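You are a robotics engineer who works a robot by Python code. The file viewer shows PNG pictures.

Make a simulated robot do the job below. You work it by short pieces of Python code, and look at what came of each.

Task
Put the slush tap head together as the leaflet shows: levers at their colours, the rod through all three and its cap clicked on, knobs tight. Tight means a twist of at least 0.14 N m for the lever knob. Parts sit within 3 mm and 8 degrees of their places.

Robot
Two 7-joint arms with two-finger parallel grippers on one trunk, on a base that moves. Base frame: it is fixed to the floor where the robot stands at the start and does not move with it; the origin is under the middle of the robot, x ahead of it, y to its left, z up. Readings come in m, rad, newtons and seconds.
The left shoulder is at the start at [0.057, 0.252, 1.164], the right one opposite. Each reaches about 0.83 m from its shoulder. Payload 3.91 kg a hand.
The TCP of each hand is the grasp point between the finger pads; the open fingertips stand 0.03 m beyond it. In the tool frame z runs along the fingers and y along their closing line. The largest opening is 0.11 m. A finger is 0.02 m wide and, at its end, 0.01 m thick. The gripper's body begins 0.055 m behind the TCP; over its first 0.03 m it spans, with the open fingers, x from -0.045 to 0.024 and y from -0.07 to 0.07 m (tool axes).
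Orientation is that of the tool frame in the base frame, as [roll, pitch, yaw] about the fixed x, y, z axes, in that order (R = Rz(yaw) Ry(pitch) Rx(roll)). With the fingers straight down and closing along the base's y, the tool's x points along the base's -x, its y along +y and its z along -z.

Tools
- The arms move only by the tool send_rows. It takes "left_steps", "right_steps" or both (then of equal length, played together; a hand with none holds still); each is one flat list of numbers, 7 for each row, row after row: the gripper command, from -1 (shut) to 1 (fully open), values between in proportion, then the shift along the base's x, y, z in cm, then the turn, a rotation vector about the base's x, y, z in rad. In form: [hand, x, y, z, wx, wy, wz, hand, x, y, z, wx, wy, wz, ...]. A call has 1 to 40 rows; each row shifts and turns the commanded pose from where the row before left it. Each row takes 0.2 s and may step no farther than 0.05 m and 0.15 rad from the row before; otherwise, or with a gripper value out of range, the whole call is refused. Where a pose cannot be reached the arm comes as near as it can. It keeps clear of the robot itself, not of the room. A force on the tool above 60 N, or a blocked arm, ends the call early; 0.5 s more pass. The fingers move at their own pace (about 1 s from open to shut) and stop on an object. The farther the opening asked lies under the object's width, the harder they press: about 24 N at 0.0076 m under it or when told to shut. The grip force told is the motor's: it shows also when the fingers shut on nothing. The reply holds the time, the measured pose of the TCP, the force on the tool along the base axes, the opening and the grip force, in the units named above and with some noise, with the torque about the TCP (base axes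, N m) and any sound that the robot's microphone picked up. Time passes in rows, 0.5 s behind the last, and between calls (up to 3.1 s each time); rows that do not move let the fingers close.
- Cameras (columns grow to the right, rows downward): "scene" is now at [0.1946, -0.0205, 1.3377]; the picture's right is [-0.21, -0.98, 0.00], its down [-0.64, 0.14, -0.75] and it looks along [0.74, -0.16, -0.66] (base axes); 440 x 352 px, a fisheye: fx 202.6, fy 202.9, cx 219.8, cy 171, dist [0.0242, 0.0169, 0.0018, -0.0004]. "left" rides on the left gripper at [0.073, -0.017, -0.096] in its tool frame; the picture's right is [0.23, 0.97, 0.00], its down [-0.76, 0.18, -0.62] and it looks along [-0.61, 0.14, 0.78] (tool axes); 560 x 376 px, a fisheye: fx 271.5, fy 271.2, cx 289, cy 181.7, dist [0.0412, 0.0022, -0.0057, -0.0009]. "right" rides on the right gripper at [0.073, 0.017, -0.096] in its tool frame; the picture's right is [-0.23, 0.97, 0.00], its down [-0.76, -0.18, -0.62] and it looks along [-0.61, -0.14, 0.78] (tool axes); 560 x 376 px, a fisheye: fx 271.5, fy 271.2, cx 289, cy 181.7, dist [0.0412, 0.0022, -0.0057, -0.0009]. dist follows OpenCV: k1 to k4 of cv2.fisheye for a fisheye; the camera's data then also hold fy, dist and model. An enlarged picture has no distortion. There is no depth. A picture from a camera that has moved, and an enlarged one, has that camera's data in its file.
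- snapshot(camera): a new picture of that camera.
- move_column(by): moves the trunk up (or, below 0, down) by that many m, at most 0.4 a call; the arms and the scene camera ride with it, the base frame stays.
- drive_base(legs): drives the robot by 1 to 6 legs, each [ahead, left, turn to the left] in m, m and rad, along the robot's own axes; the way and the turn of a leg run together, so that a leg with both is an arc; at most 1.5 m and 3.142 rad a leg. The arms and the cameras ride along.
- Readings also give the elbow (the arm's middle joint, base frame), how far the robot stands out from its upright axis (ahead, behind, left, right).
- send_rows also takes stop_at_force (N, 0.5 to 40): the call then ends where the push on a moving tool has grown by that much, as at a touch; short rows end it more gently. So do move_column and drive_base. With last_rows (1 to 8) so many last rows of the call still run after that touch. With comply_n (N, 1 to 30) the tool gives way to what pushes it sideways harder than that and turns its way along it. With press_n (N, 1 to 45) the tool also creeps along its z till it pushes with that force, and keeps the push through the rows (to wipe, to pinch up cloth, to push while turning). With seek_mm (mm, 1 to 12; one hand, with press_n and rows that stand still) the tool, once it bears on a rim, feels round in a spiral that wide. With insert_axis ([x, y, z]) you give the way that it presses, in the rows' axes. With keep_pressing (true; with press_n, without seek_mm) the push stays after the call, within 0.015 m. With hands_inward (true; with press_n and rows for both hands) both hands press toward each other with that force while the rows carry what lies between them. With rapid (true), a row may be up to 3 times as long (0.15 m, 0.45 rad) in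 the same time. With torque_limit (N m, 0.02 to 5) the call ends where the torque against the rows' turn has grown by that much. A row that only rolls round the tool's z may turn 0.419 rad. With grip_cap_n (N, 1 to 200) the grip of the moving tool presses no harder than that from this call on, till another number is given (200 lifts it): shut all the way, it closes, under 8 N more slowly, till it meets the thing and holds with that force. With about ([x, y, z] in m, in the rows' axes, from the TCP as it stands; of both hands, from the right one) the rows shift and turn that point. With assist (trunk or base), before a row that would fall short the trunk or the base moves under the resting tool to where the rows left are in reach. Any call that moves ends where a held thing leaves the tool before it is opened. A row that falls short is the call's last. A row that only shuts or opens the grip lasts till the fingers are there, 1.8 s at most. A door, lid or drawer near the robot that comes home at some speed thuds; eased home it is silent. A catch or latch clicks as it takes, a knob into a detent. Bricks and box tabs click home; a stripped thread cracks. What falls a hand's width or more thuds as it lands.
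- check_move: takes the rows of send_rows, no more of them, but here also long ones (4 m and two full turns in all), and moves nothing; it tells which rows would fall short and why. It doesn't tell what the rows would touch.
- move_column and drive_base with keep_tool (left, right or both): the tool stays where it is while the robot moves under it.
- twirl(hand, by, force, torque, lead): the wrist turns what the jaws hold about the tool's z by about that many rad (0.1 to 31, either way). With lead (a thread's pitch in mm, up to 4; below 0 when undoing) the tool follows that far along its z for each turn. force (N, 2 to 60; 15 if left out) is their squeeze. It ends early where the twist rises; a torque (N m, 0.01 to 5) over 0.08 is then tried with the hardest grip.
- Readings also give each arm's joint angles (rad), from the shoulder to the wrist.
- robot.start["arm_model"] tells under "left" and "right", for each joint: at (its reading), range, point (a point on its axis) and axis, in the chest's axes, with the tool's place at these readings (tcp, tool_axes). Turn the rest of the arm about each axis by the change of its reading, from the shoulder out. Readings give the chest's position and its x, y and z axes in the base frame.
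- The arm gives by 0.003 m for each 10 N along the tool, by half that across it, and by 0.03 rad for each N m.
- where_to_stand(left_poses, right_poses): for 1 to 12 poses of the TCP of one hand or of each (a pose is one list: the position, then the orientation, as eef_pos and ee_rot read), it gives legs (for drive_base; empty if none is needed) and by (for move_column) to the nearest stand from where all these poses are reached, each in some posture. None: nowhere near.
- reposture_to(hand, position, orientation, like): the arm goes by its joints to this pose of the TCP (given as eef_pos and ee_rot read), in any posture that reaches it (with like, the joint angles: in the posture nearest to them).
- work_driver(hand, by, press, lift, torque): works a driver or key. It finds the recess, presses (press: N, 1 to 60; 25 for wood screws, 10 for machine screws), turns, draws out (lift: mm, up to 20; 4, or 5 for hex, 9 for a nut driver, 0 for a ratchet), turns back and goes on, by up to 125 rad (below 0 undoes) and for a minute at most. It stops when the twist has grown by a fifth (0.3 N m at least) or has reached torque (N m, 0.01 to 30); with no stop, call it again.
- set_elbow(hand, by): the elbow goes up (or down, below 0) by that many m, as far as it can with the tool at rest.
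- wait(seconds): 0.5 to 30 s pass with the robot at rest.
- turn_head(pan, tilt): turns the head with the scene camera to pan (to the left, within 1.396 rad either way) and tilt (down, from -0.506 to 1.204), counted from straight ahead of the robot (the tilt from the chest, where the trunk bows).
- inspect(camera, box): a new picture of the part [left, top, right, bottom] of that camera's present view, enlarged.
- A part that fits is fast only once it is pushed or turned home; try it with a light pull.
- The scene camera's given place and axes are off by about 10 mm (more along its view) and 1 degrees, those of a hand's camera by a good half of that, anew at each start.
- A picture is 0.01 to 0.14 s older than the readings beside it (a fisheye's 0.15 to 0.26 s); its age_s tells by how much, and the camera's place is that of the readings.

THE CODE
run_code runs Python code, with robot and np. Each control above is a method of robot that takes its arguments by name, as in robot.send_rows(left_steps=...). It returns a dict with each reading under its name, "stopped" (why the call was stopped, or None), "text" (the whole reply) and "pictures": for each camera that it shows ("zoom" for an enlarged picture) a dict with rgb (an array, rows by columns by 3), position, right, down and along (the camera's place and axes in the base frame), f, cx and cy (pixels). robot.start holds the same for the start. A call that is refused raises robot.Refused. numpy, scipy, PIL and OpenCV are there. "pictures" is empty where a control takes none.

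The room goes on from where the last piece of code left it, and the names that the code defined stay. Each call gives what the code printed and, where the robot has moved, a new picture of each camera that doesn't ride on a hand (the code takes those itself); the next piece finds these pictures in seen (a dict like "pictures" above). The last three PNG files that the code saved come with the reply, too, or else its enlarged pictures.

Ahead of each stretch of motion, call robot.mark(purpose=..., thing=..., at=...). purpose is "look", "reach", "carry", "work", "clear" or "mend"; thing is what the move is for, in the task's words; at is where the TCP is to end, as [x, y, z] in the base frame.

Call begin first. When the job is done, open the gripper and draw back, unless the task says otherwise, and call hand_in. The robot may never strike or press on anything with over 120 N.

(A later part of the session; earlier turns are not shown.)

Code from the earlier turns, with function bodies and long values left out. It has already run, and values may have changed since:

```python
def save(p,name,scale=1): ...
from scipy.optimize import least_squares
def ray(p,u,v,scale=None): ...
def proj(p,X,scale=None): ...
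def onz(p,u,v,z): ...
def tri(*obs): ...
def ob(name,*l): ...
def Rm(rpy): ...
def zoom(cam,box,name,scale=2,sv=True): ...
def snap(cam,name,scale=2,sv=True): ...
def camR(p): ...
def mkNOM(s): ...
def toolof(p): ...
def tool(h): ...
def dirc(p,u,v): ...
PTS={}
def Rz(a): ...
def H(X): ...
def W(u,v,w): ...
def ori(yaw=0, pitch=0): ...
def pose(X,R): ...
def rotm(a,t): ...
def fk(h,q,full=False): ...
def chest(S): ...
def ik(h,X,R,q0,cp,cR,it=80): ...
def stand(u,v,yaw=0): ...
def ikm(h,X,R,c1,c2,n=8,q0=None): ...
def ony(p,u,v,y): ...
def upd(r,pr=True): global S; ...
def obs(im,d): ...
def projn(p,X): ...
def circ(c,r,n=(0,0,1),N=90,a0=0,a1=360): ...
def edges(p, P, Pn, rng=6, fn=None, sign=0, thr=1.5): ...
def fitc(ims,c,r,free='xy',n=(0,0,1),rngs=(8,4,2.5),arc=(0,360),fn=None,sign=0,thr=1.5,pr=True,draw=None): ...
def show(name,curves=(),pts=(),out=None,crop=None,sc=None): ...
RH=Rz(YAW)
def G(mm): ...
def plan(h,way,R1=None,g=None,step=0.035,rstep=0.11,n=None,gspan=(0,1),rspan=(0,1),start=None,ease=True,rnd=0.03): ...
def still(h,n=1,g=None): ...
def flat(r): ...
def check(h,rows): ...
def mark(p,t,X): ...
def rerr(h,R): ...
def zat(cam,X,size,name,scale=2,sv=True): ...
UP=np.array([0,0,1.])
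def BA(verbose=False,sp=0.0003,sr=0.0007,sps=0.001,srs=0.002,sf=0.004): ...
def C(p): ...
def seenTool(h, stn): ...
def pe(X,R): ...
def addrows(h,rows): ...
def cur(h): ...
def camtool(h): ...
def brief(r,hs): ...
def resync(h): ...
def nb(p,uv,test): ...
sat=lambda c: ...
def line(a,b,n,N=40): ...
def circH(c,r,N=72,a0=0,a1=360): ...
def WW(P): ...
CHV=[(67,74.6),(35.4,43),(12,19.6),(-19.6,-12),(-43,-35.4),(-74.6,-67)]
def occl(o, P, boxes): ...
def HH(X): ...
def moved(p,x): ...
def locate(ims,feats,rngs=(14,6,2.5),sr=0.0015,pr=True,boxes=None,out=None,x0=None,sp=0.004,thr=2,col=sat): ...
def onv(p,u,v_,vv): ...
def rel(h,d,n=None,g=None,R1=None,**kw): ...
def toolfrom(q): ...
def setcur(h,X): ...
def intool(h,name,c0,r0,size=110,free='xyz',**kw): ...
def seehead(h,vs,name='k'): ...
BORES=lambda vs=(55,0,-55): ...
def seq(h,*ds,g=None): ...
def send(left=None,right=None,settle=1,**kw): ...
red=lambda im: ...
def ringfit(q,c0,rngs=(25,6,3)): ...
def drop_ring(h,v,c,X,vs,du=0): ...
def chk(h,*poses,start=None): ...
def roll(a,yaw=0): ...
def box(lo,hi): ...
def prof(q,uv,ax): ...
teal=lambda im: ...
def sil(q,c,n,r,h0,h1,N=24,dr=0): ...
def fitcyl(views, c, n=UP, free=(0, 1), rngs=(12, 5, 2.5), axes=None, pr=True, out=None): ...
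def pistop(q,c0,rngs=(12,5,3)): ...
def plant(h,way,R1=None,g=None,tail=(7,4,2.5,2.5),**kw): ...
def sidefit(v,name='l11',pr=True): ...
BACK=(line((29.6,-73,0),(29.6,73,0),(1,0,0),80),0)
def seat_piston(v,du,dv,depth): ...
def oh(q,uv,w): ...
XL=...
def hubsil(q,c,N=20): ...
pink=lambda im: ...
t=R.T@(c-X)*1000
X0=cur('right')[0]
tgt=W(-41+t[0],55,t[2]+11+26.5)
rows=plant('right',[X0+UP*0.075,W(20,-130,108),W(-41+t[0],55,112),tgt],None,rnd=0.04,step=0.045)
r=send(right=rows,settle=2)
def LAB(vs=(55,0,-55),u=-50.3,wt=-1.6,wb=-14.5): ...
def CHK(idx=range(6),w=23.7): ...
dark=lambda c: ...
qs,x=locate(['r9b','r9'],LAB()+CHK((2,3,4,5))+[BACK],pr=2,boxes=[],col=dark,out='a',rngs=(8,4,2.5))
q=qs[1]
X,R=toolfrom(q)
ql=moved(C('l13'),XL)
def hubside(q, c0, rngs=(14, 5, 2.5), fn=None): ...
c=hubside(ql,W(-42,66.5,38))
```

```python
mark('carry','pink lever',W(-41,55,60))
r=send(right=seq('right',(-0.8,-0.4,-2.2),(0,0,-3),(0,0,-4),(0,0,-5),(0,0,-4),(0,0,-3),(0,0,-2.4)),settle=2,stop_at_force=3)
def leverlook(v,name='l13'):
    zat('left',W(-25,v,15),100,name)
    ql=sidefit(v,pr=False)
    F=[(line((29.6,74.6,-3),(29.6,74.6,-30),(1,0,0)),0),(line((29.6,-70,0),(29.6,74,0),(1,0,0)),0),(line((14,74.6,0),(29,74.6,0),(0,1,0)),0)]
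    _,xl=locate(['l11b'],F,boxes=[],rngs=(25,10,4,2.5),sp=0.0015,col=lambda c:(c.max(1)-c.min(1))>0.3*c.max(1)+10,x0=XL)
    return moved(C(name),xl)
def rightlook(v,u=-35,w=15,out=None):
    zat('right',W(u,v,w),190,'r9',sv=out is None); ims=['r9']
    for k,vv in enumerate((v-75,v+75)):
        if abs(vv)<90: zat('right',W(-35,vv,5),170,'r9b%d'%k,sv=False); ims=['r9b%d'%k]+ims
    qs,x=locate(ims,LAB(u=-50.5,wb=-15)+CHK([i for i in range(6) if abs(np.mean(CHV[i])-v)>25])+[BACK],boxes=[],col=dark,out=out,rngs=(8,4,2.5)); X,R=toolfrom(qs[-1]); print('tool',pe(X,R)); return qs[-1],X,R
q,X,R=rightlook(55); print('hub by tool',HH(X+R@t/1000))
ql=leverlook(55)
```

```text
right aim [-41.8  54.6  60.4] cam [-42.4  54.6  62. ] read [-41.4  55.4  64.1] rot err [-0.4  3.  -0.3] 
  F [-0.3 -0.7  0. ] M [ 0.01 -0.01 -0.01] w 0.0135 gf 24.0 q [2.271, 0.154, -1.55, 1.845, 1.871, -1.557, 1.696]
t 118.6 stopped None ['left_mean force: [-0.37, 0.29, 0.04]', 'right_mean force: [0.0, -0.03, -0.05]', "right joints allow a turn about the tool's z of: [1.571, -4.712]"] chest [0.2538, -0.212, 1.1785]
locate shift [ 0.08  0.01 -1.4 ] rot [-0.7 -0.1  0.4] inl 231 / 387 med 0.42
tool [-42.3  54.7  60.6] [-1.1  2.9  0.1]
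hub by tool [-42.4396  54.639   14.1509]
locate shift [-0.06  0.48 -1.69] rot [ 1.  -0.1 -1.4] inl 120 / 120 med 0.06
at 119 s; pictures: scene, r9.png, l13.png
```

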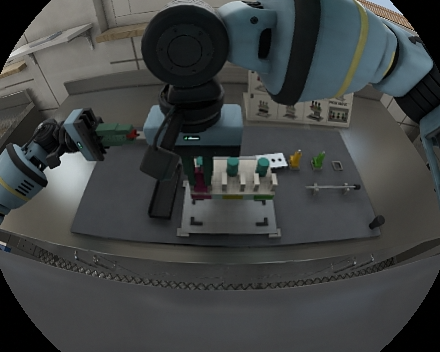

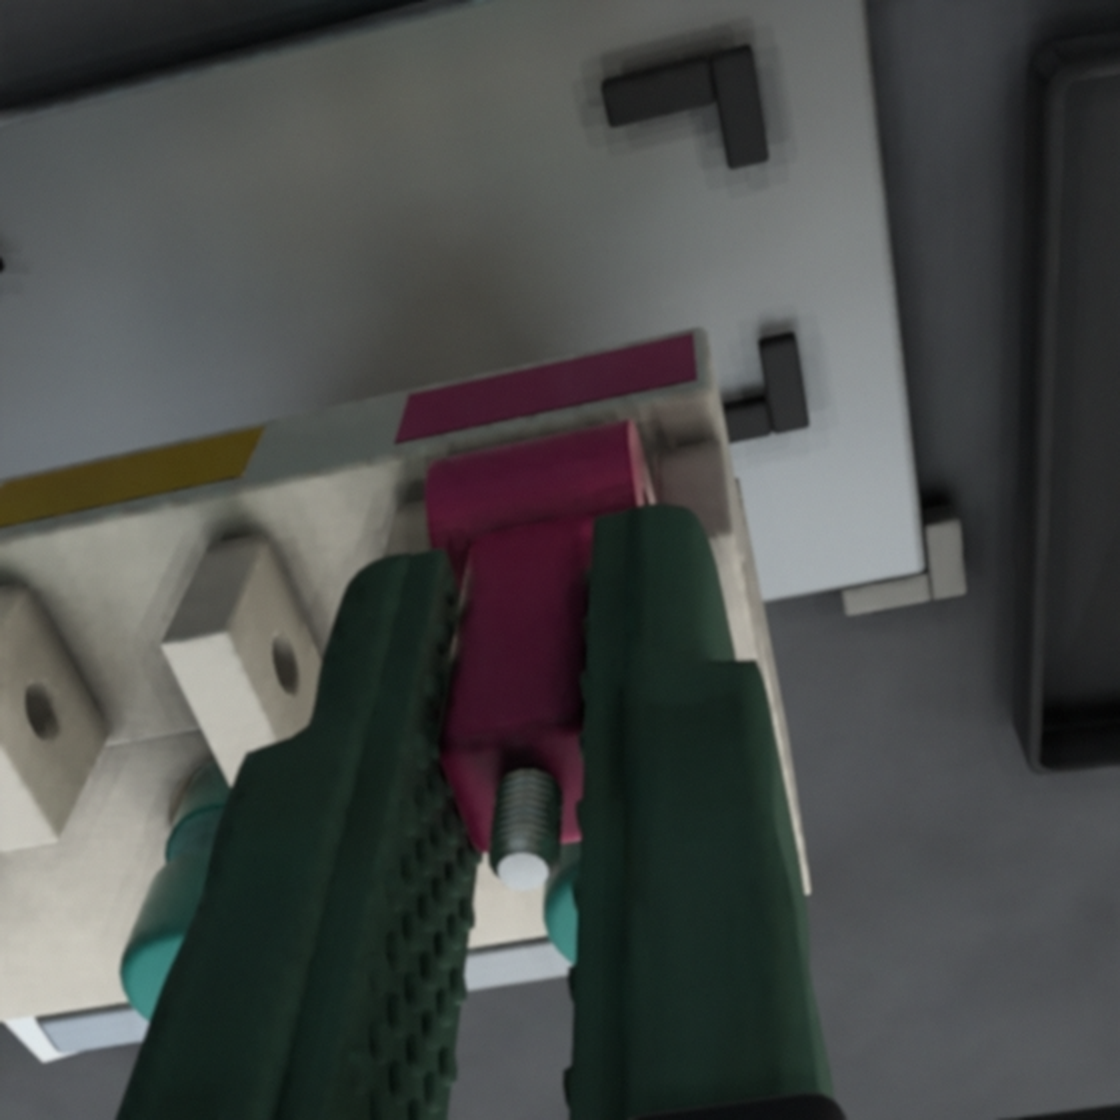

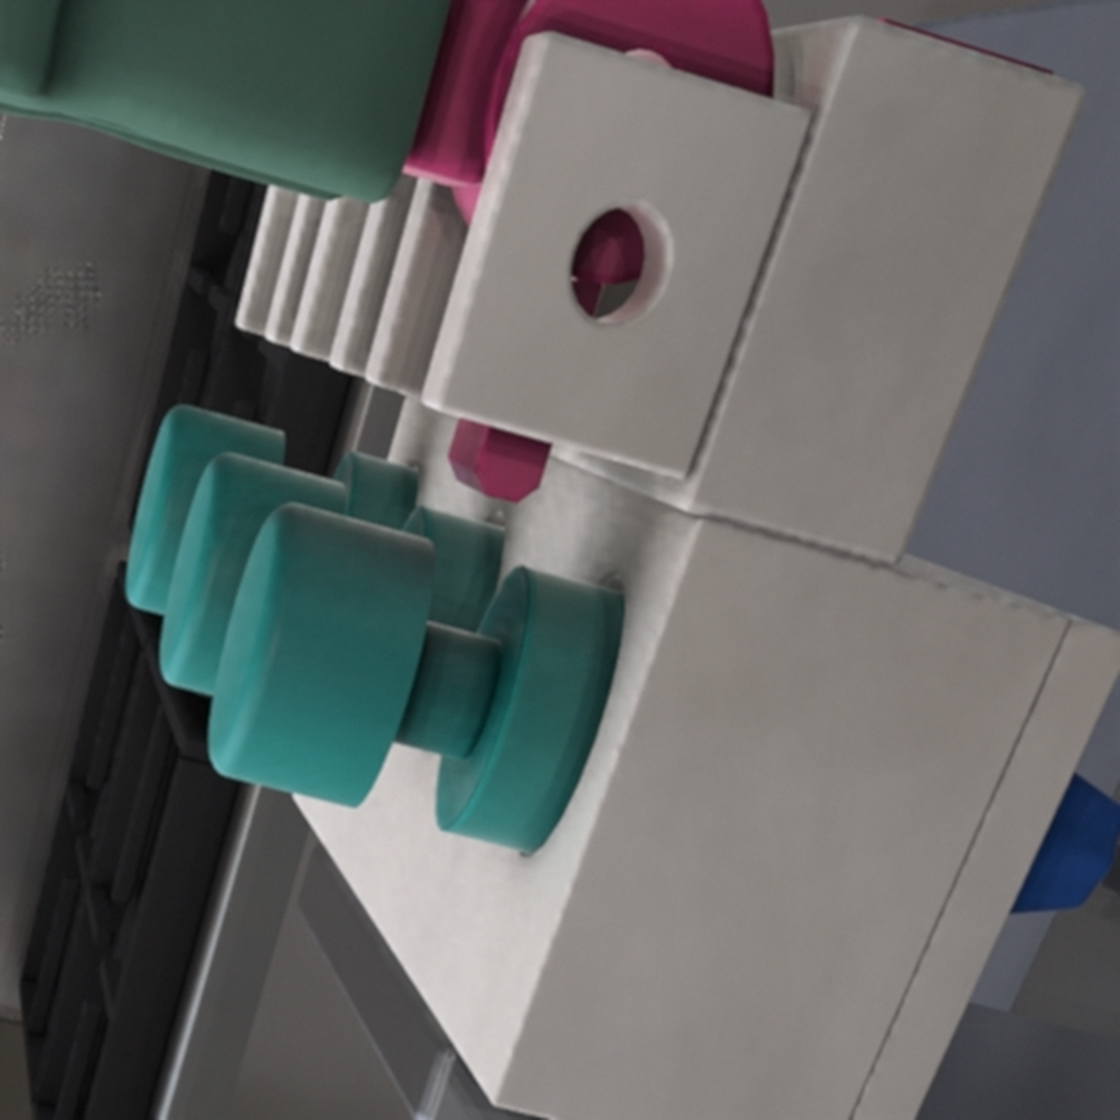

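```python
for n,uv in dict(toe_top=(477,468),toe_bot=(540,484),toe_end=(503,500)).items(): print(n,onv(ql,*uv,61.7).round(1))
mark('work','pink lever',W(-32.6,55,59.6))
r=send(right=seq('right',(2.4,0.2,-0.7),(2.4,0,0),(2.4,0,0),(2.4,0,0)),settle=3,stop_at_force=3)
q,X,R=rightlook(55,out='a'); print('hub by tool',HH(X+R@t/1000))
ql=leverlook(55)
```

```text
toe_top [-17.3  61.7  16.9]
toe_bot [-17.5  61.7  11.1]
toe_end [-15.7  61.7  13.8]
right aim [-32.2  54.8  59.7] cam [-35.1  55.4  61.2] read [-32.4  55.7  61.9] rot err [0.4 2.6 1.1] 
  F [-0.1  0.5  0.9] M [-0.02  0.01  0.03] w 0.0135 gf 24.1 q [2.264, 0.154, -1.553, 1.817, 1.864, -1.562, 1.669]
t 120.2 stopped None ['left_mean force: [0.0, 0.0, -0.07]', 'right_mean force: [0.11, 0.36, 0.02]', "right joints allow a turn about the tool's z of: [1.571, -4.712]"] chest [0.2538, -0.212, 1.1785]
locate shift [ 1.78 -0.43 -1.18] rot [-1.4  0.3 -0.4] inl 233 / 391 med 0.41
tool [-33.3  55.1  59.9] [-0.9  3.   0.7]
hub by tool [-33.4208  55.0371  13.4619]
locate shift [-0.04  0.47 -1.64] rot [ 1.   0.  -1.4] inl 120 / 120 med 0.06
at 120 s; pictures: scene, a.png, l13.png
```

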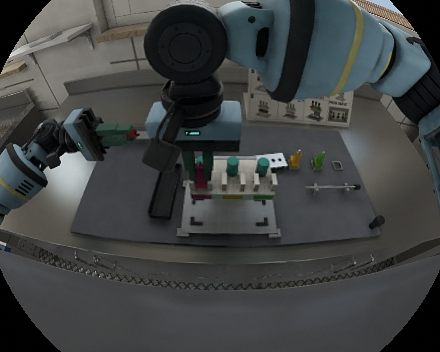

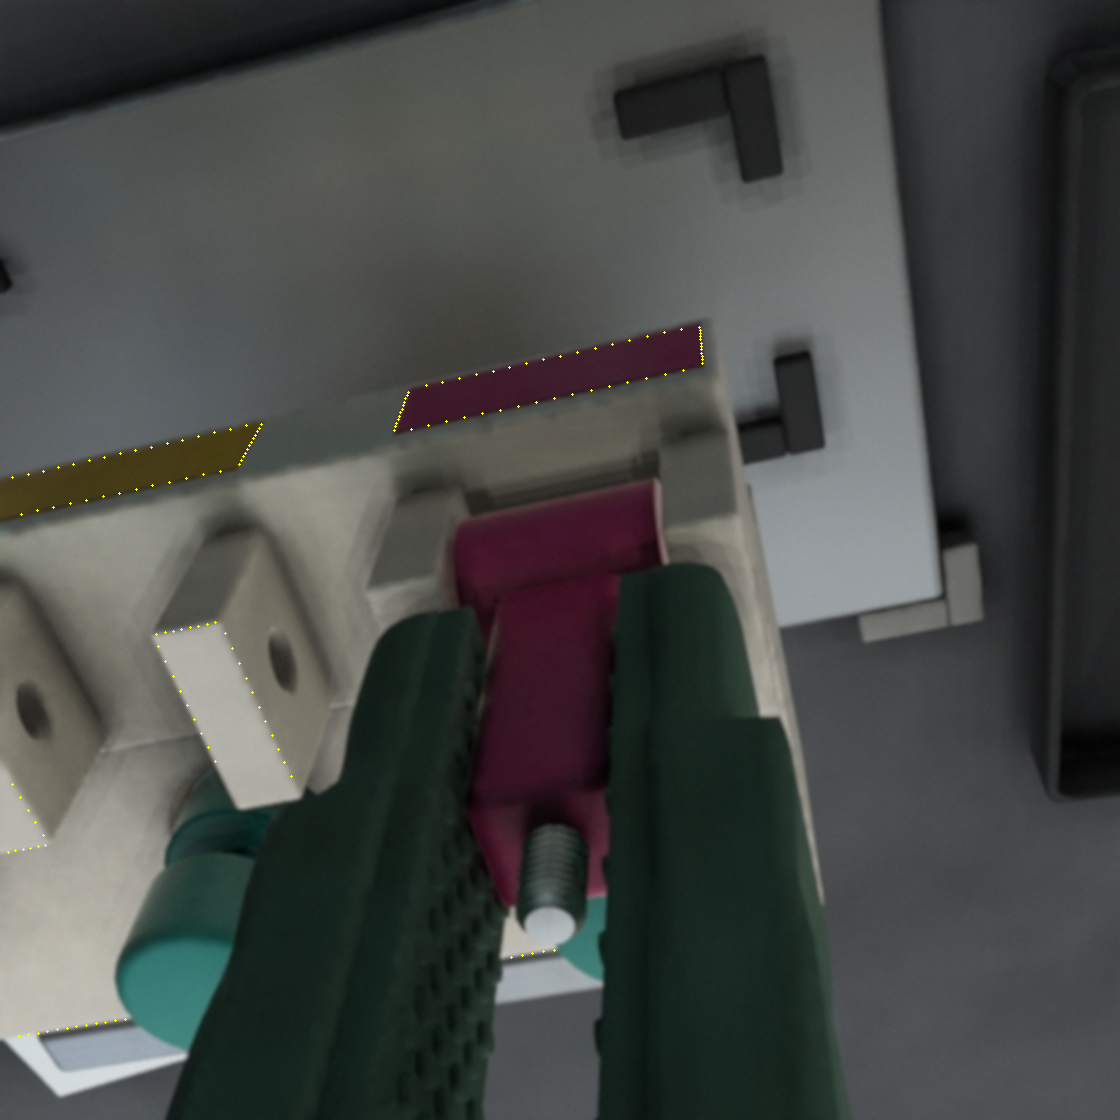

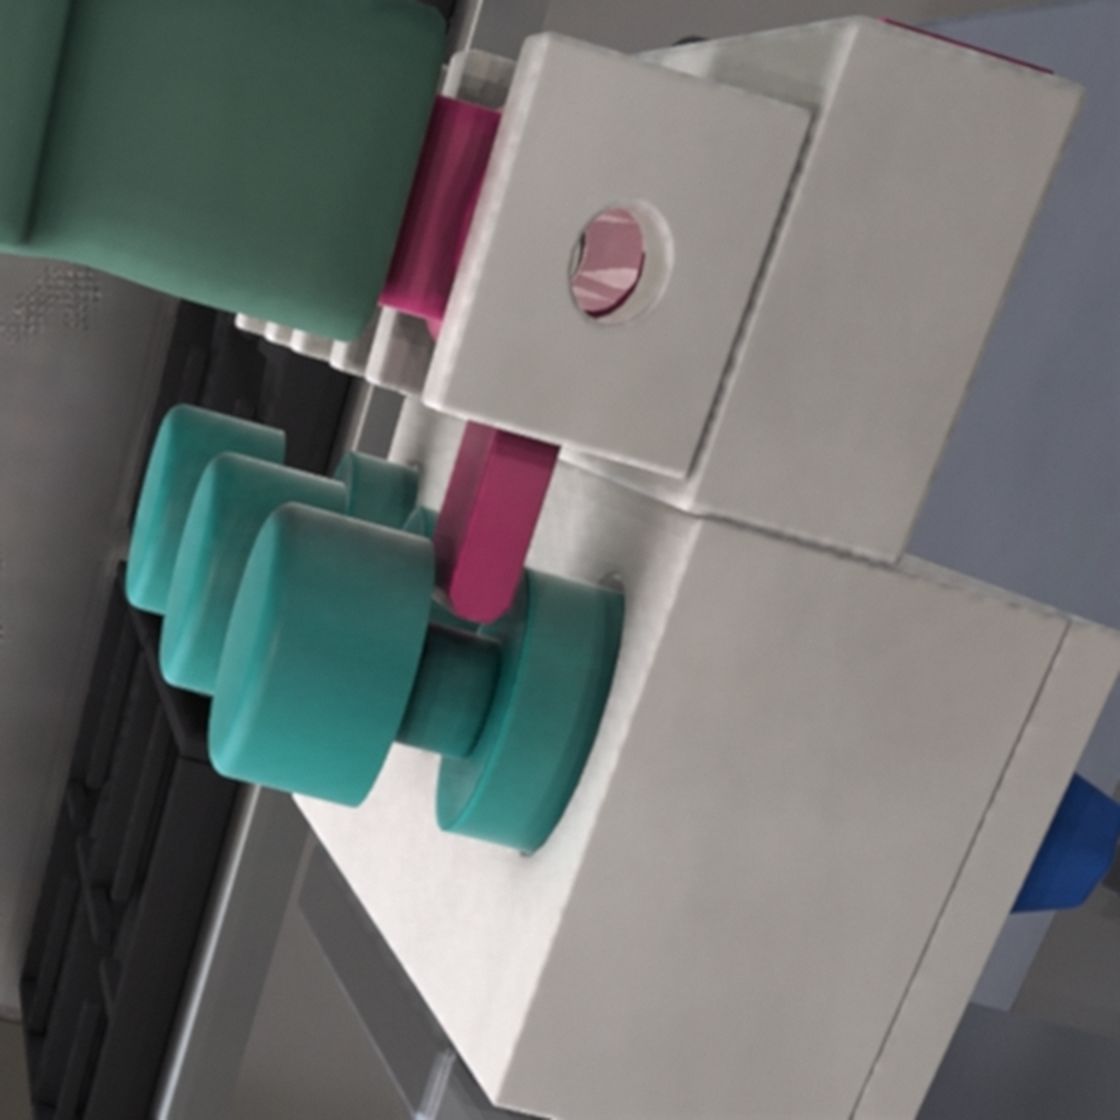

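```python
mark('clear','pink lever',W(-33,55,59))
r=send(right=np.vstack([seq('right',(0,0,-1.05),(0,0,0)),still('right',1,G(26))]),settle=3)
q,X,R=rightlook(55); print('hub by tool',HH(X+R@t/1000))
ql=leverlook(55)
```

```text
right aim [-32.2  54.8  58.6] cam [-33.6  55.3  61. ] read [-32.2  54.2  60.8] rot err [-1.9  3.7  0.1] 
  F [ 0.2 -0.3  0.5] M [ 0.01 -0.04 -0.01] w 0.0263 gf 0.1 q [2.262, 0.154, -1.553, 1.815, 1.862, -1.56, 1.667]
t 121.7 stopped None ['left_mean force: [0.06, -0.12, -0.41]', 'right_mean force: [-0.2, -0.39, 0.42]', "right joints allow a turn about the tool's z of: [1.571, -4.712]"] chest [0.2537, -0.212, 1.1785]
locate shift [ 1.13 -0.02 -2.36] rot [-0.4 -0.3 -0.2] inl 236 / 391 med 0.46
tool [-32.5  55.3  58.6] [-2.3  3.4 -0.1]
hub by tool [-32.6371  55.1665  12.1763]
locate shift [-0.01  0.47 -1.63] rot [ 1.   0.  -1.3] inl 120 / 120 med 0.06
at 122 s; pictures: scene, r9.png, l13.png
```

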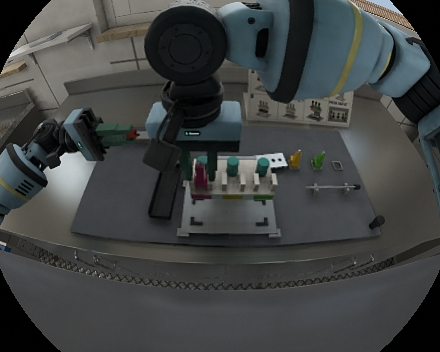

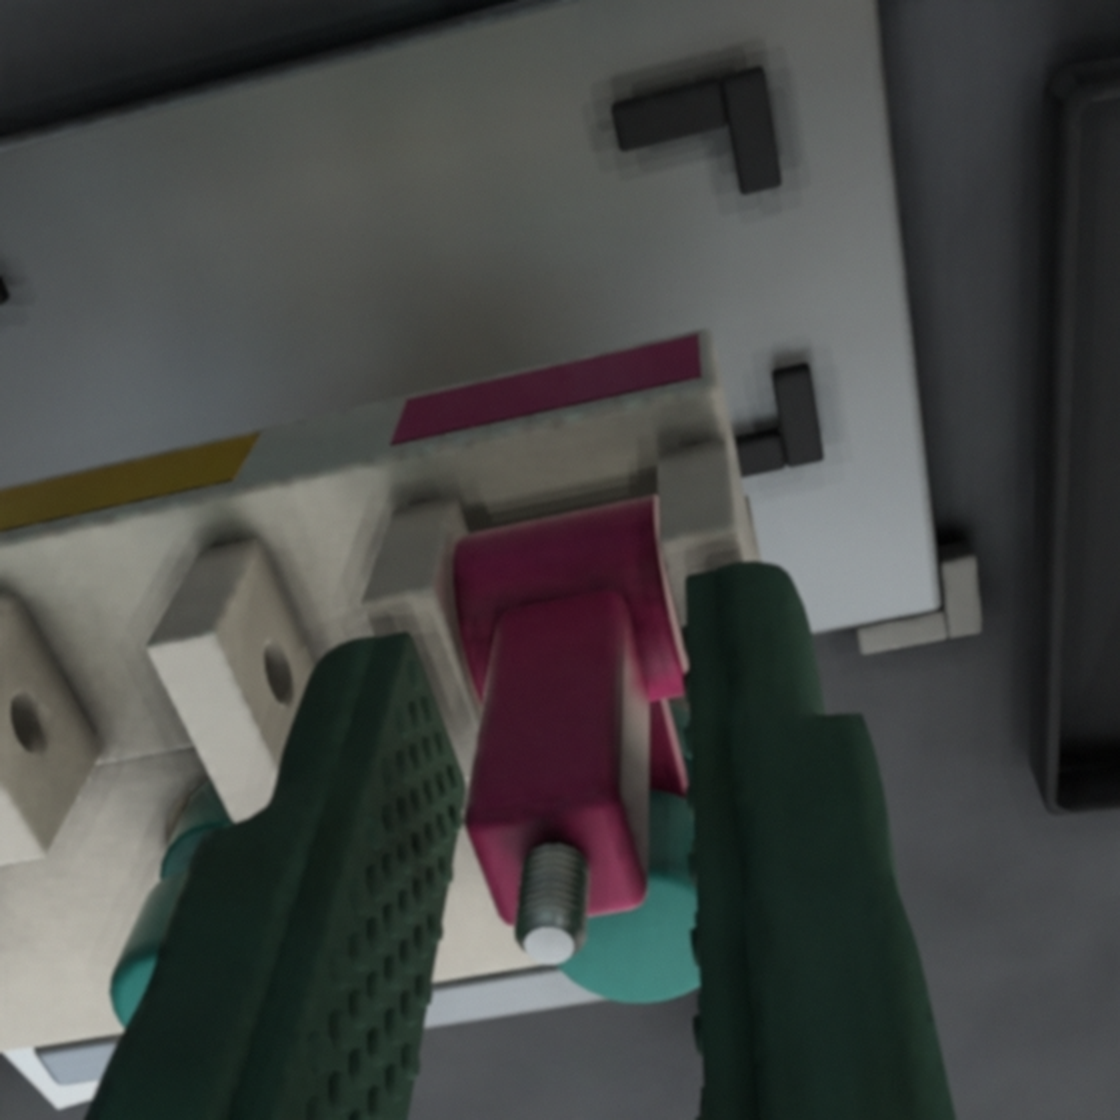

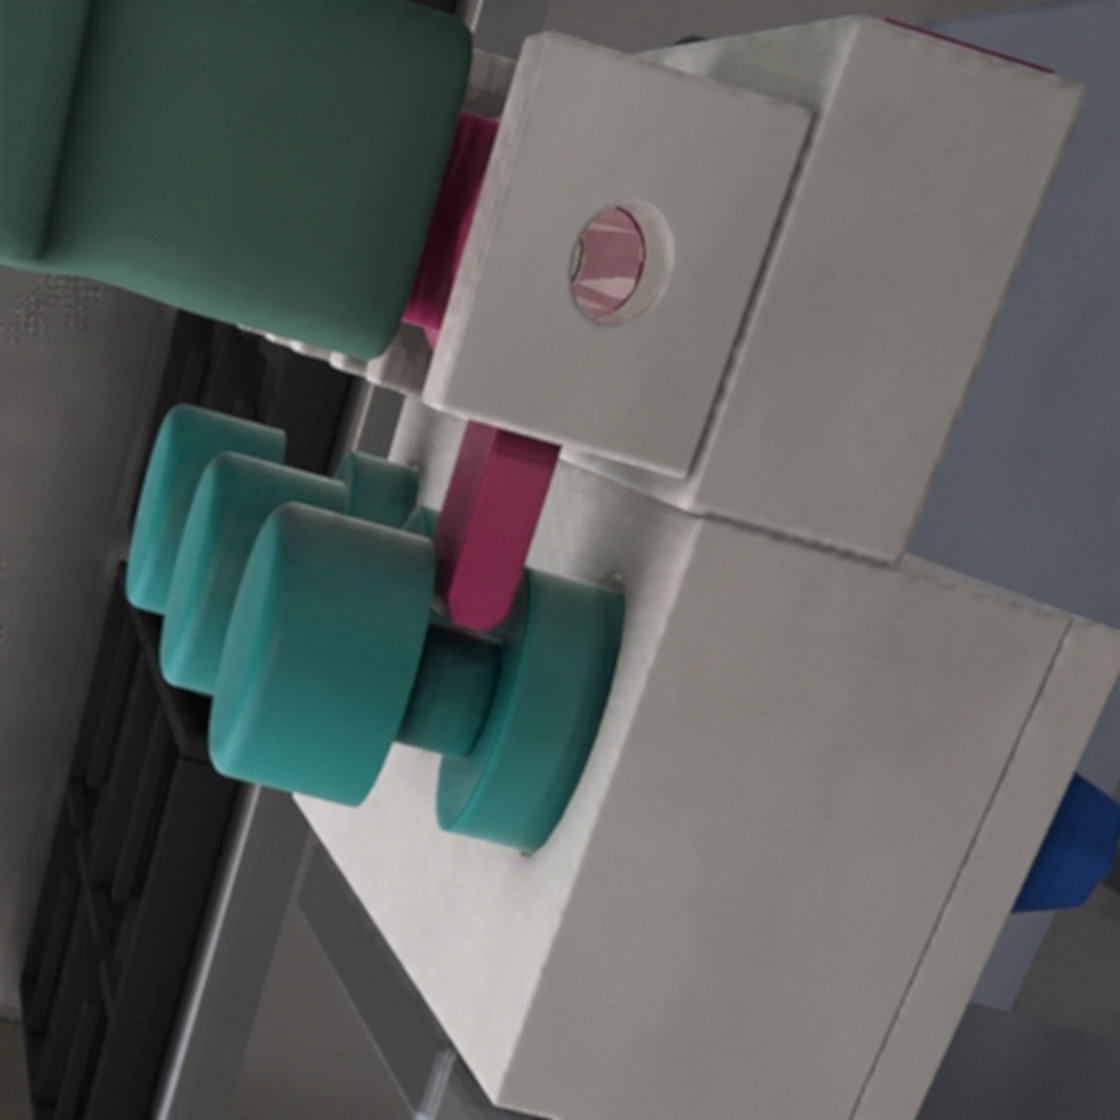

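```python
setcur('right',X)
sat2=lambda im:im.max(2)-im.min(2)
def fetch_lever(name,u,v,vs):
    tgt=W(u,v,-81.5)
    mark('reach',name,tgt)
    X0=cur('right')[0]
    rows=plant('right',[X0+UP*0.062,W(u-25,v+15,60),tgt+UP*0.07,tgt],None,G(30),rnd=0.025,step=0.045,tail=(7,3))
    r=send(right=rows,settle=2)
    zat('right',W(u,v,-100),170,'r8'); q=C('r8'); X,R=toolfrom(q)
    c,n=fitcyl([(q,[(11,-8,8,(1,))],sat2,-1)],W(u,v,-126.5),n=RH[:,1],axes=(RH[:,0],UP),free=(0,2),rngs=(14,5,2.5))
    s,_=fitc([q],W(HH(c)[0],v,-72.5),0.0021,'xy',rngs=(14,5,2.5),sign=-1,fn=lambda im:im[...,2])
    print('stud in tool',R.T@(s-X)*1000,'hub in tool',R.T@(c-X)*1000)
    return R.T@(s-X)*1000
def carry_lever(name,u,v,vs,s):
    rows=still('right',1,-1)
    if abs(s[1])>1: rows=np.vstack([seq('right',(0,s[1],0)),rows])
    r=send(right=rows,settle=0); assert r['right_grip_width']>0.011
    zat('right',W(u,v,-100),170,'r8b',sv=False); q=C('r8b'); X,R=toolfrom(q)
    c,n=fitcyl([(q,[(11,-8,8,(1,))],sat2,-1)],W(u,v,-126.5),n=RH[:,1],axes=(RH[:,0],UP),free=(0,2),rngs=(14,5,2.5))
    t=R.T@(c-X)*1000; print('hub in tool',t); t[1]=0
    X0=cur('right')[0]; tgt=W(-41.5+t[0],vs,t[2]+11+26.5)
    mark('carry',name,tgt)
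    r=send(right=plant('right',[X0+UP*0.075,W(40,-140,106),W(-41.5+t[0],vs,114),tgt],None,rnd=0.04,step=0.045),settle=2)
    q,X,R=rightlook(vs,w=35); print('hub by tool',HH(X+R@t/1000))
    return t,X,R
s=fetch_lever('yellow lever',130.2,-189.8,0)
assert abs(s[1])<3 and abs(s[0])<3
t,X,R=carry_lever('yellow lever',130.2,-189.8,0,s)
ql=leverlook(0)
```

```text
right aim [ 130.2 -189.8  -81.5] cam [ 128.8 -191.1  -78.9] read [ 129.1 -189.1  -78.5] rot err [ 0.7 -0.4  1.8] 
  F [-0.2 -0.1  0.5] M [ 0.01 -0.   -0.02] w 0.0292 gf 0.0 q [1.998, 0.691, -1.677, 1.639, 1.569, -1.468, 0.949]
t 125.2 stopped None ['left_mean force: [-0.07, 0.15, -0.07]', 'right_mean force: [-0.22, 0.21, -0.17]', "right joints allow a turn about the tool's z of: [1.92, -3.84]"] chest [0.2564, -0.2113, 1.1713]
cyl [ 129.44 -189.8  -126.5 ] axis [  -2.3 1000.     0. ] dr 0.0 [(24, 0.0)]
circle [ 130.2 -190.6  -72.5] d 4.2 inl 87 / 90 med 0.28
stud in tool [-1.3914  0.5173 -6.4249] hub in tool [-0.6167  1.2569 47.5753]
right aim [ 130.2 -189.8  -81.5] cam [ 128.8 -190.9  -78.7] read [ 129.3 -188.9  -78.2] rot err [ 1.2 -0.7  1.9] 
  F [ 0.2  0.2 -0.2] M [-0.03 -0.02  0.03] w 0.0134 gf 23.8 q [1.998, 0.693, -1.676, 1.641, 1.569, -1.468, 0.949]
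t 126.0 stopped None ['left_mean force: [0.02, 0.14, -0.07]', 'right_mean force: [0.14, 0.33, 0.23]', "right joints allow a turn about the tool's z of: [1.92, -3.84]"] chest [0.2564, -0.2113, 1.1713]
cyl [ 129.45 -189.8  -126.5 ] axis [  -3.3 1000.     0. ] dr 0.0 [(24, 0.0)]
hub in tool [-0.5673  1.0735 47.7892]
right aim [-42.1  -0.   85.3] cam [-42.1  -0.1  87.4] read [-41.5  -0.5  88.7] rot err [1.2 0.  2.5] 
  F [ 0.5 -0.9 -0.3] M [-0.02 -0.04  0.  ] w 0.0134 gf 24.3 q [2.334, 0.318, -1.487, 1.951, 1.941, -1.623, 1.66]
t 129.5 stopped None ['left_mean force: [-0.06, 0.07, -0.16]', 'right_mean force: [-0.33, 0.06, -0.23]', "right joints allow a turn about the tool's z of: [1.745, -4.712]"] chest [0.257, -0.2129, 1.1696]
locate shift [ 0.61 -0.5  -0.7 ] rot [ 0.1  0.5 -2.1] inl 282 / 468 med 0.33
tool [-41.4  -0.5  86.8] [1.3 0.5 0.4]
hub by tool [-40.8982  -0.4297  38.9663]
locate shift [ 0.09  0.49 -1.62] rot [ 1.   0.  -1.3] inl 120 / 120 med 0.06
at 130 s; pictures: scene, r8.png, r9.png, l13.png
```

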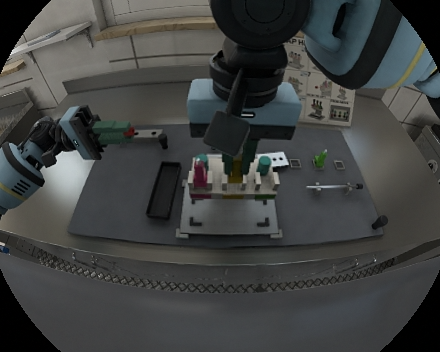

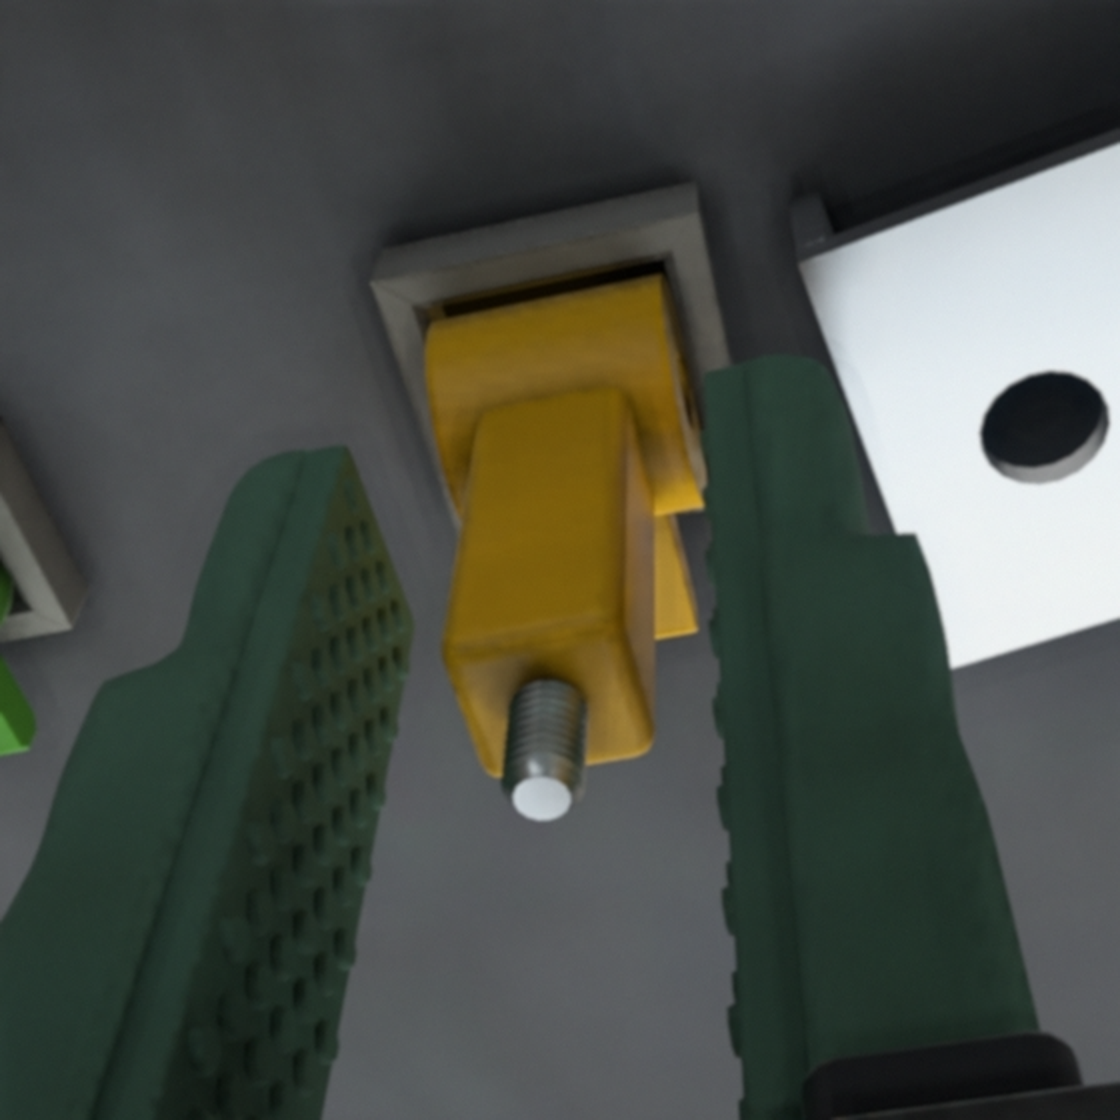

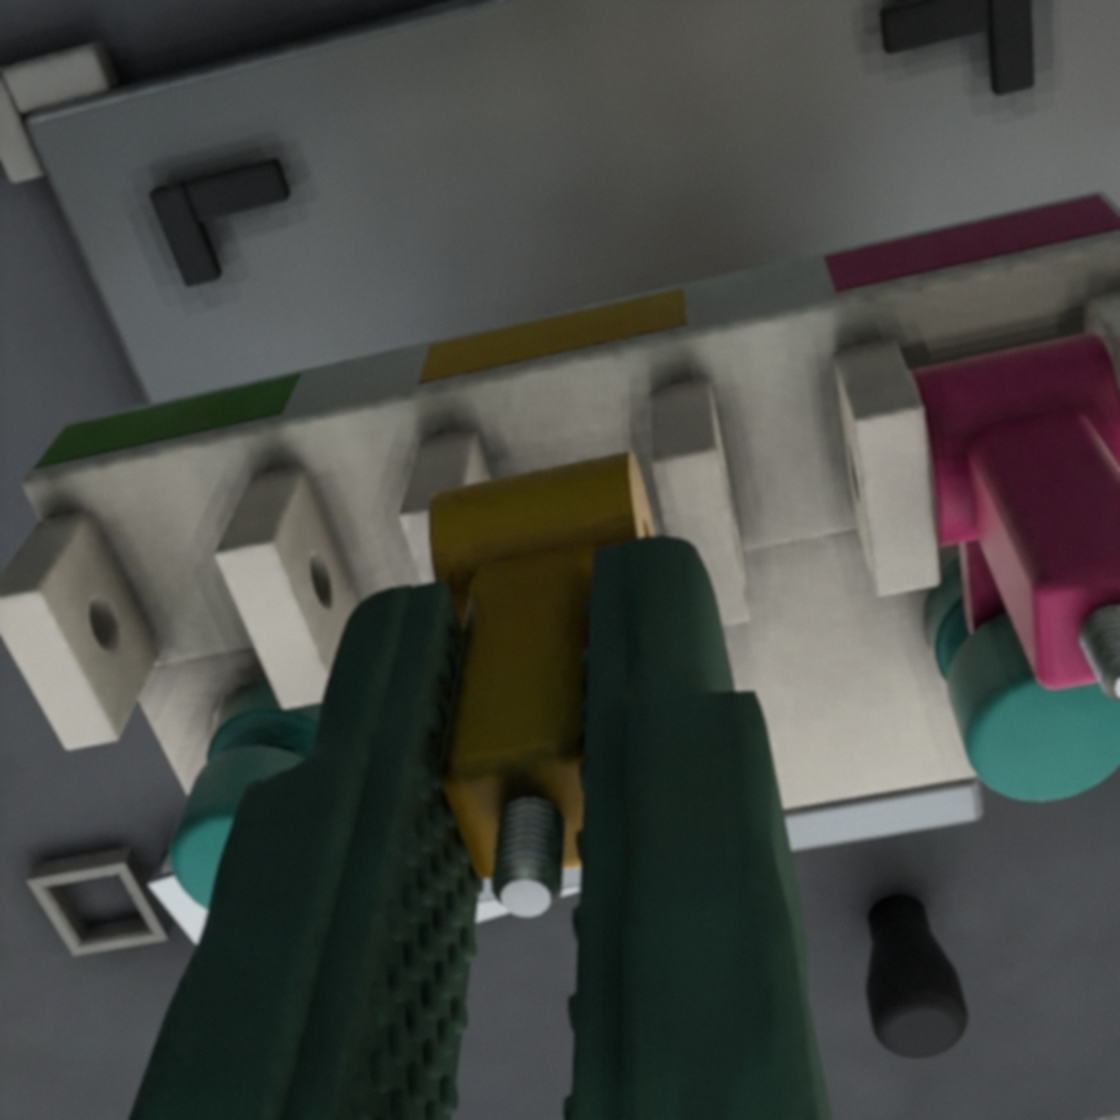

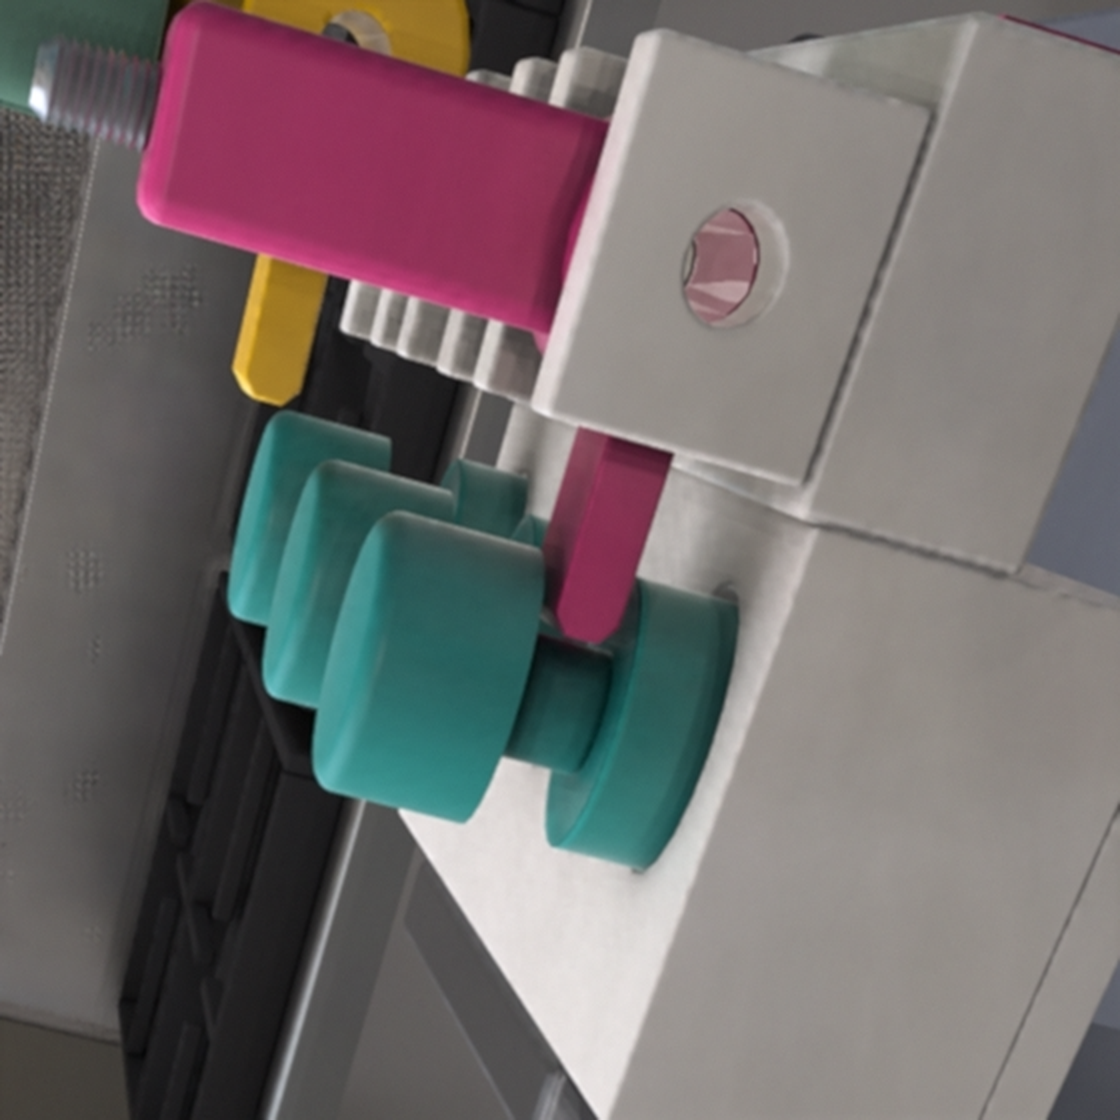

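```python
for n,uv,vv in (('toe_top',(247,368),6.5),('toe_bot',(300,385),6.5),('toe_end',(270,403),6.5),('pink end',(583,645),62),('pink top',(557,610),62),('pink bot',(622,625),62)): print(n,onv(ql,*uv,vv).round(1))
print('pink stud',prof(ql,(35,80),(-32.5,55)))
```

```text
toe_top [-16.5   6.5  42. ]
toe_bot [-16.4   6.5  36.4]
toe_end [-14.3   6.5  38.9]
pink end [-5.6 62.  12.9]
pink top [-7.6 62.  16. ]
pink bot [-7.7 62.  10.1]
pink stud (0.2, 207.9)
at 130 s; pictures: none, as the robot has not moved
```

```python
def put_lever(name,vs,t,X,R,dv):
    hb=HH(X+R@t/1000); dz=hb[2]-13.5; du=-32.6-hb[0]
    mark('work',name,W(-32.6,vs,60))
    k=du/4
    r=send(right=seq('right',(-0.4,dv,-2.5),(0,0,-3),(0,0,-4.5),(0,0,-(dz-19.5)),(0,0,-4),(0,0,-3),(0,0,-2.5),(k+0.1,0,0),(k+0.1,0,0),(k+0.1,0,0),(k+0.1,0,0)),settle=3,stop_at_force=3)
    q,X,R=rightlook(vs); hb=HH(X+R@t/1000); print('hub by tool',hb); setcur('right',X)
    return hb,X,R
hb,X,R=put_lever('yellow lever',0,t,X,R,0.4)
ql=leverlook(0)
```

```text
right aim [-33.8   0.4  59.8] cam [-40.7  -0.3  62.6] read [-41.3  -0.9  63.1] rot err [ 1.4 -1.   2. ] 
  F [ 0.3 -0.7 -0.4] M [-0.01  0.03 -0.01] w 0.0134 gf 23.8 q [2.271, 0.319, -1.529, 1.983, 1.873, -1.581, 1.674]
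t 132.0 stopped stopped in row 10 (right hand): the force on the tool changed by as much as was asked; the commanded pose now lies on the row's line, as far along as the tool got ["right joints allow a turn about the tool's z of: [1.745, -4.712]", "stopped in row 10 (right hand): the force on the tool changed by as much as was asked; the commanded pose now lies on the row's line, as far along as the tool got"] chest [0.2549, -0.2133, 1.174]
locate shift [-0.17 -0.06 -1.92] rot [ 0.4  0.2 -1. ] inl 232 / 414 med 0.32
tool [-40.9  -0.4  60.7] [ 1.8 -0.8  1. ]
hub by tool [-40.2804  -0.2667  12.8987]
locate shift [ 0.11  0.53 -1.74] rot [ 0.9  0.  -1.3] inl 120 / 120 med 0.07
at 132 s; pictures: scene, r9.png, l13.png
```

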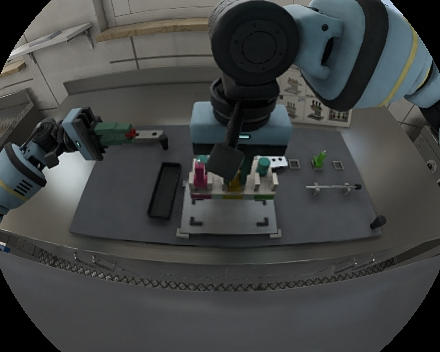

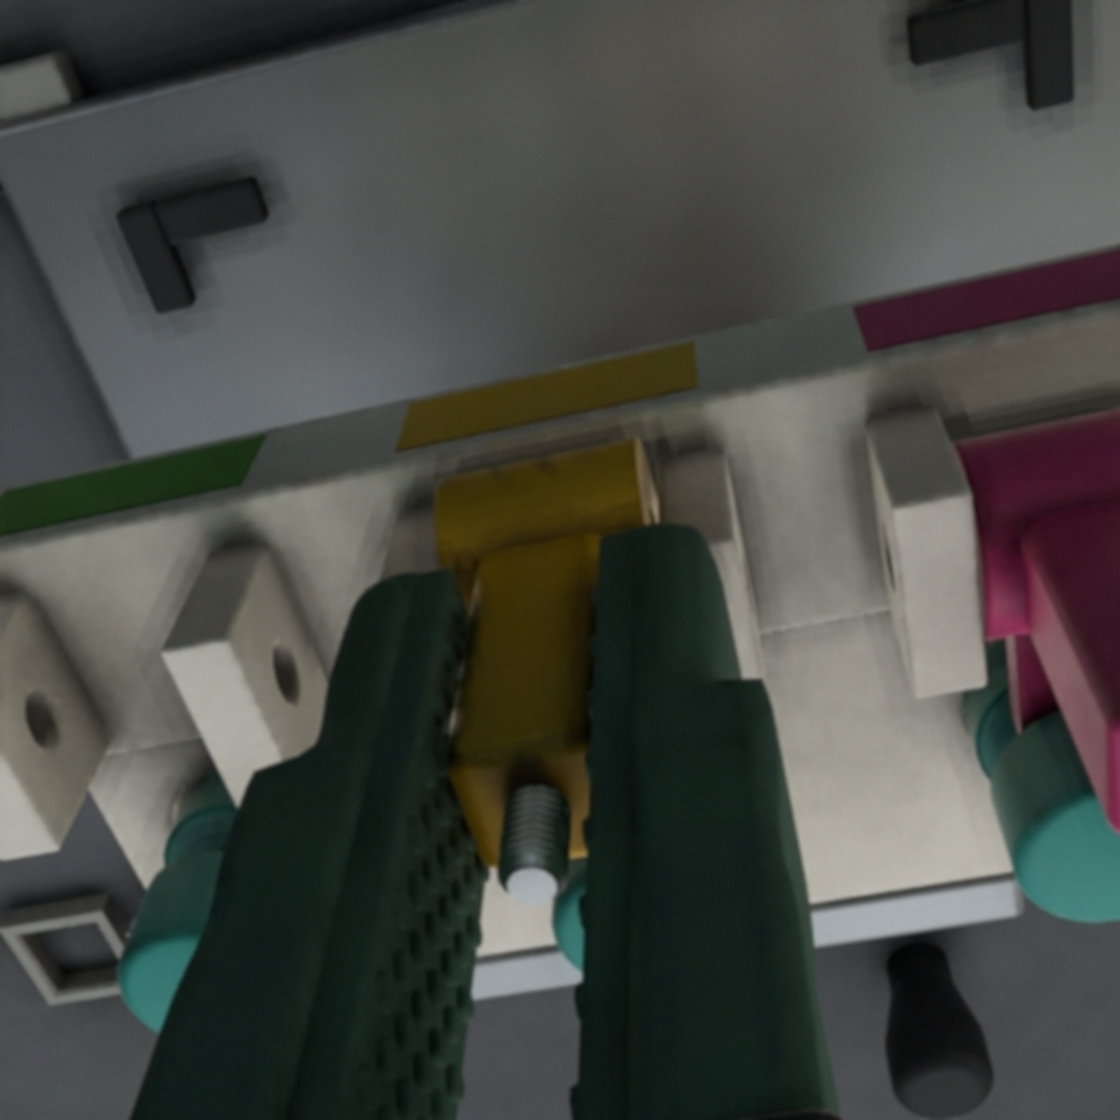

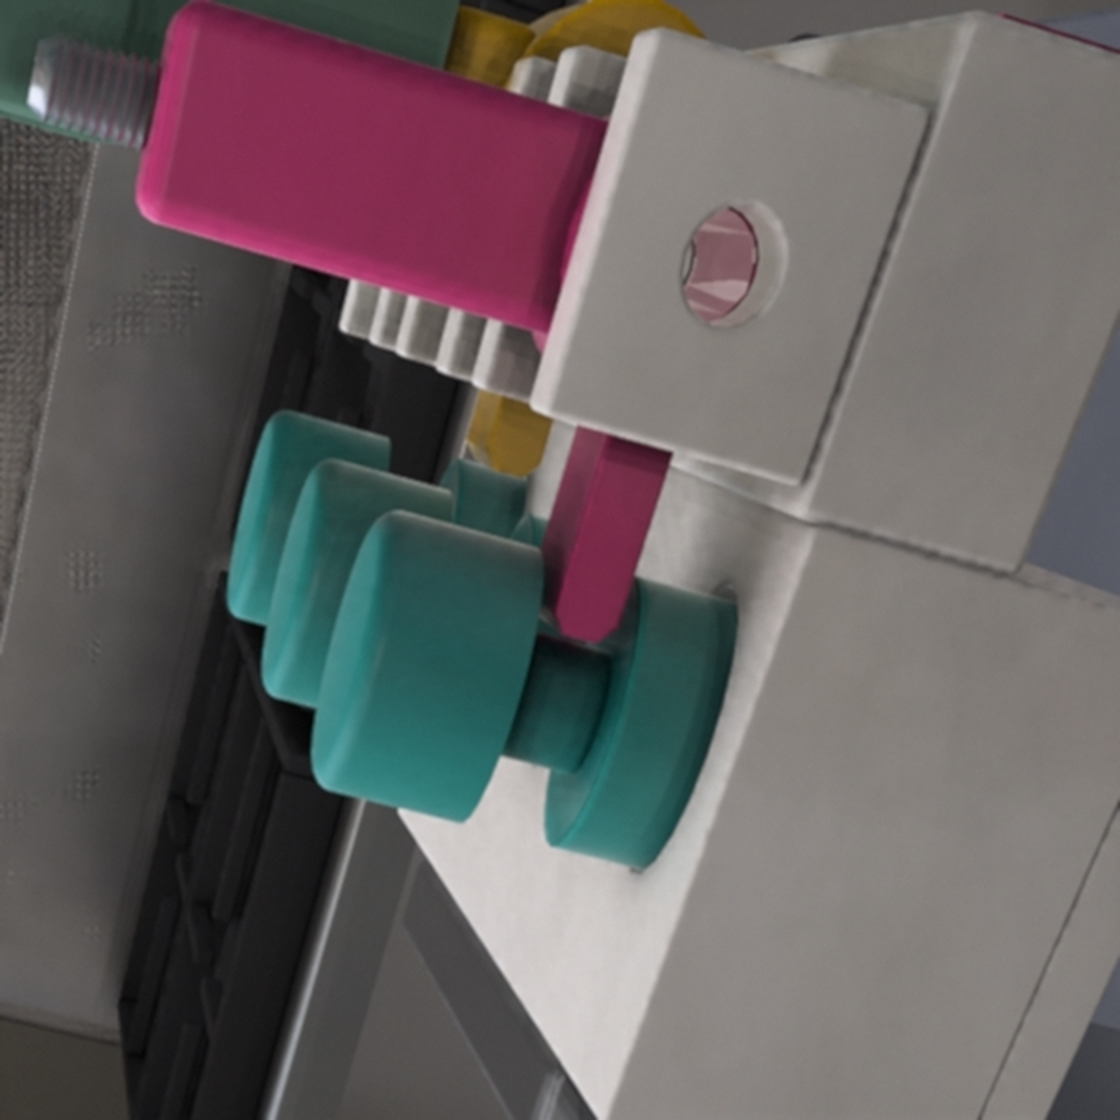

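```python
print(onv(ql,515,477,6.5).round(1))
r=send(right=seq('right',(2.5,0.2,0.6),(2.6,0,0),(2.6,0,0)),settle=3,stop_at_force=4)
q,X,R=rightlook(0); hb=HH(X+R@t/1000); print('hub by tool',hb); setcur('right',X)
ql=leverlook(0)
```

```text
[-13.8   6.5  12.4]
right aim [-33.2  -0.2  61.3] cam [-33.3   0.3  61.9] read [-33.2  -0.7  63. ] rot err [0.1 2.3 3.3] 
  F [ 1.   0.1 -0.7] M [ 0.03  0.01 -0.02] w 0.0134 gf 24.4 q [2.267, 0.319, -1.531, 1.958, 1.868, -1.587, 1.649]
t 133.3 stopped None ['left_mean force: [-0.06, -0.26, -0.16]', 'right_mean force: [0.01, -0.06, 0.06]', "right joints allow a turn about the tool's z of: [1.745, -4.712]"] chest [0.2549, -0.2133, 1.1741]
locate shift [-0.03 -0.48 -1.17] rot [ 1.1 -1.5 -2.3] inl 237 / 415 med 0.31
tool [-33.4  -0.2  60.7] [1.2 0.8 1. ]
hub by tool [-32.9018  -0.1194  12.8862]
locate shift [-0.03  0.47 -1.64] rot [ 1.  -0.  -1.4] inl 120 / 120 med 0.06
at 133 s; pictures: scene, r9.png, l13.png
```

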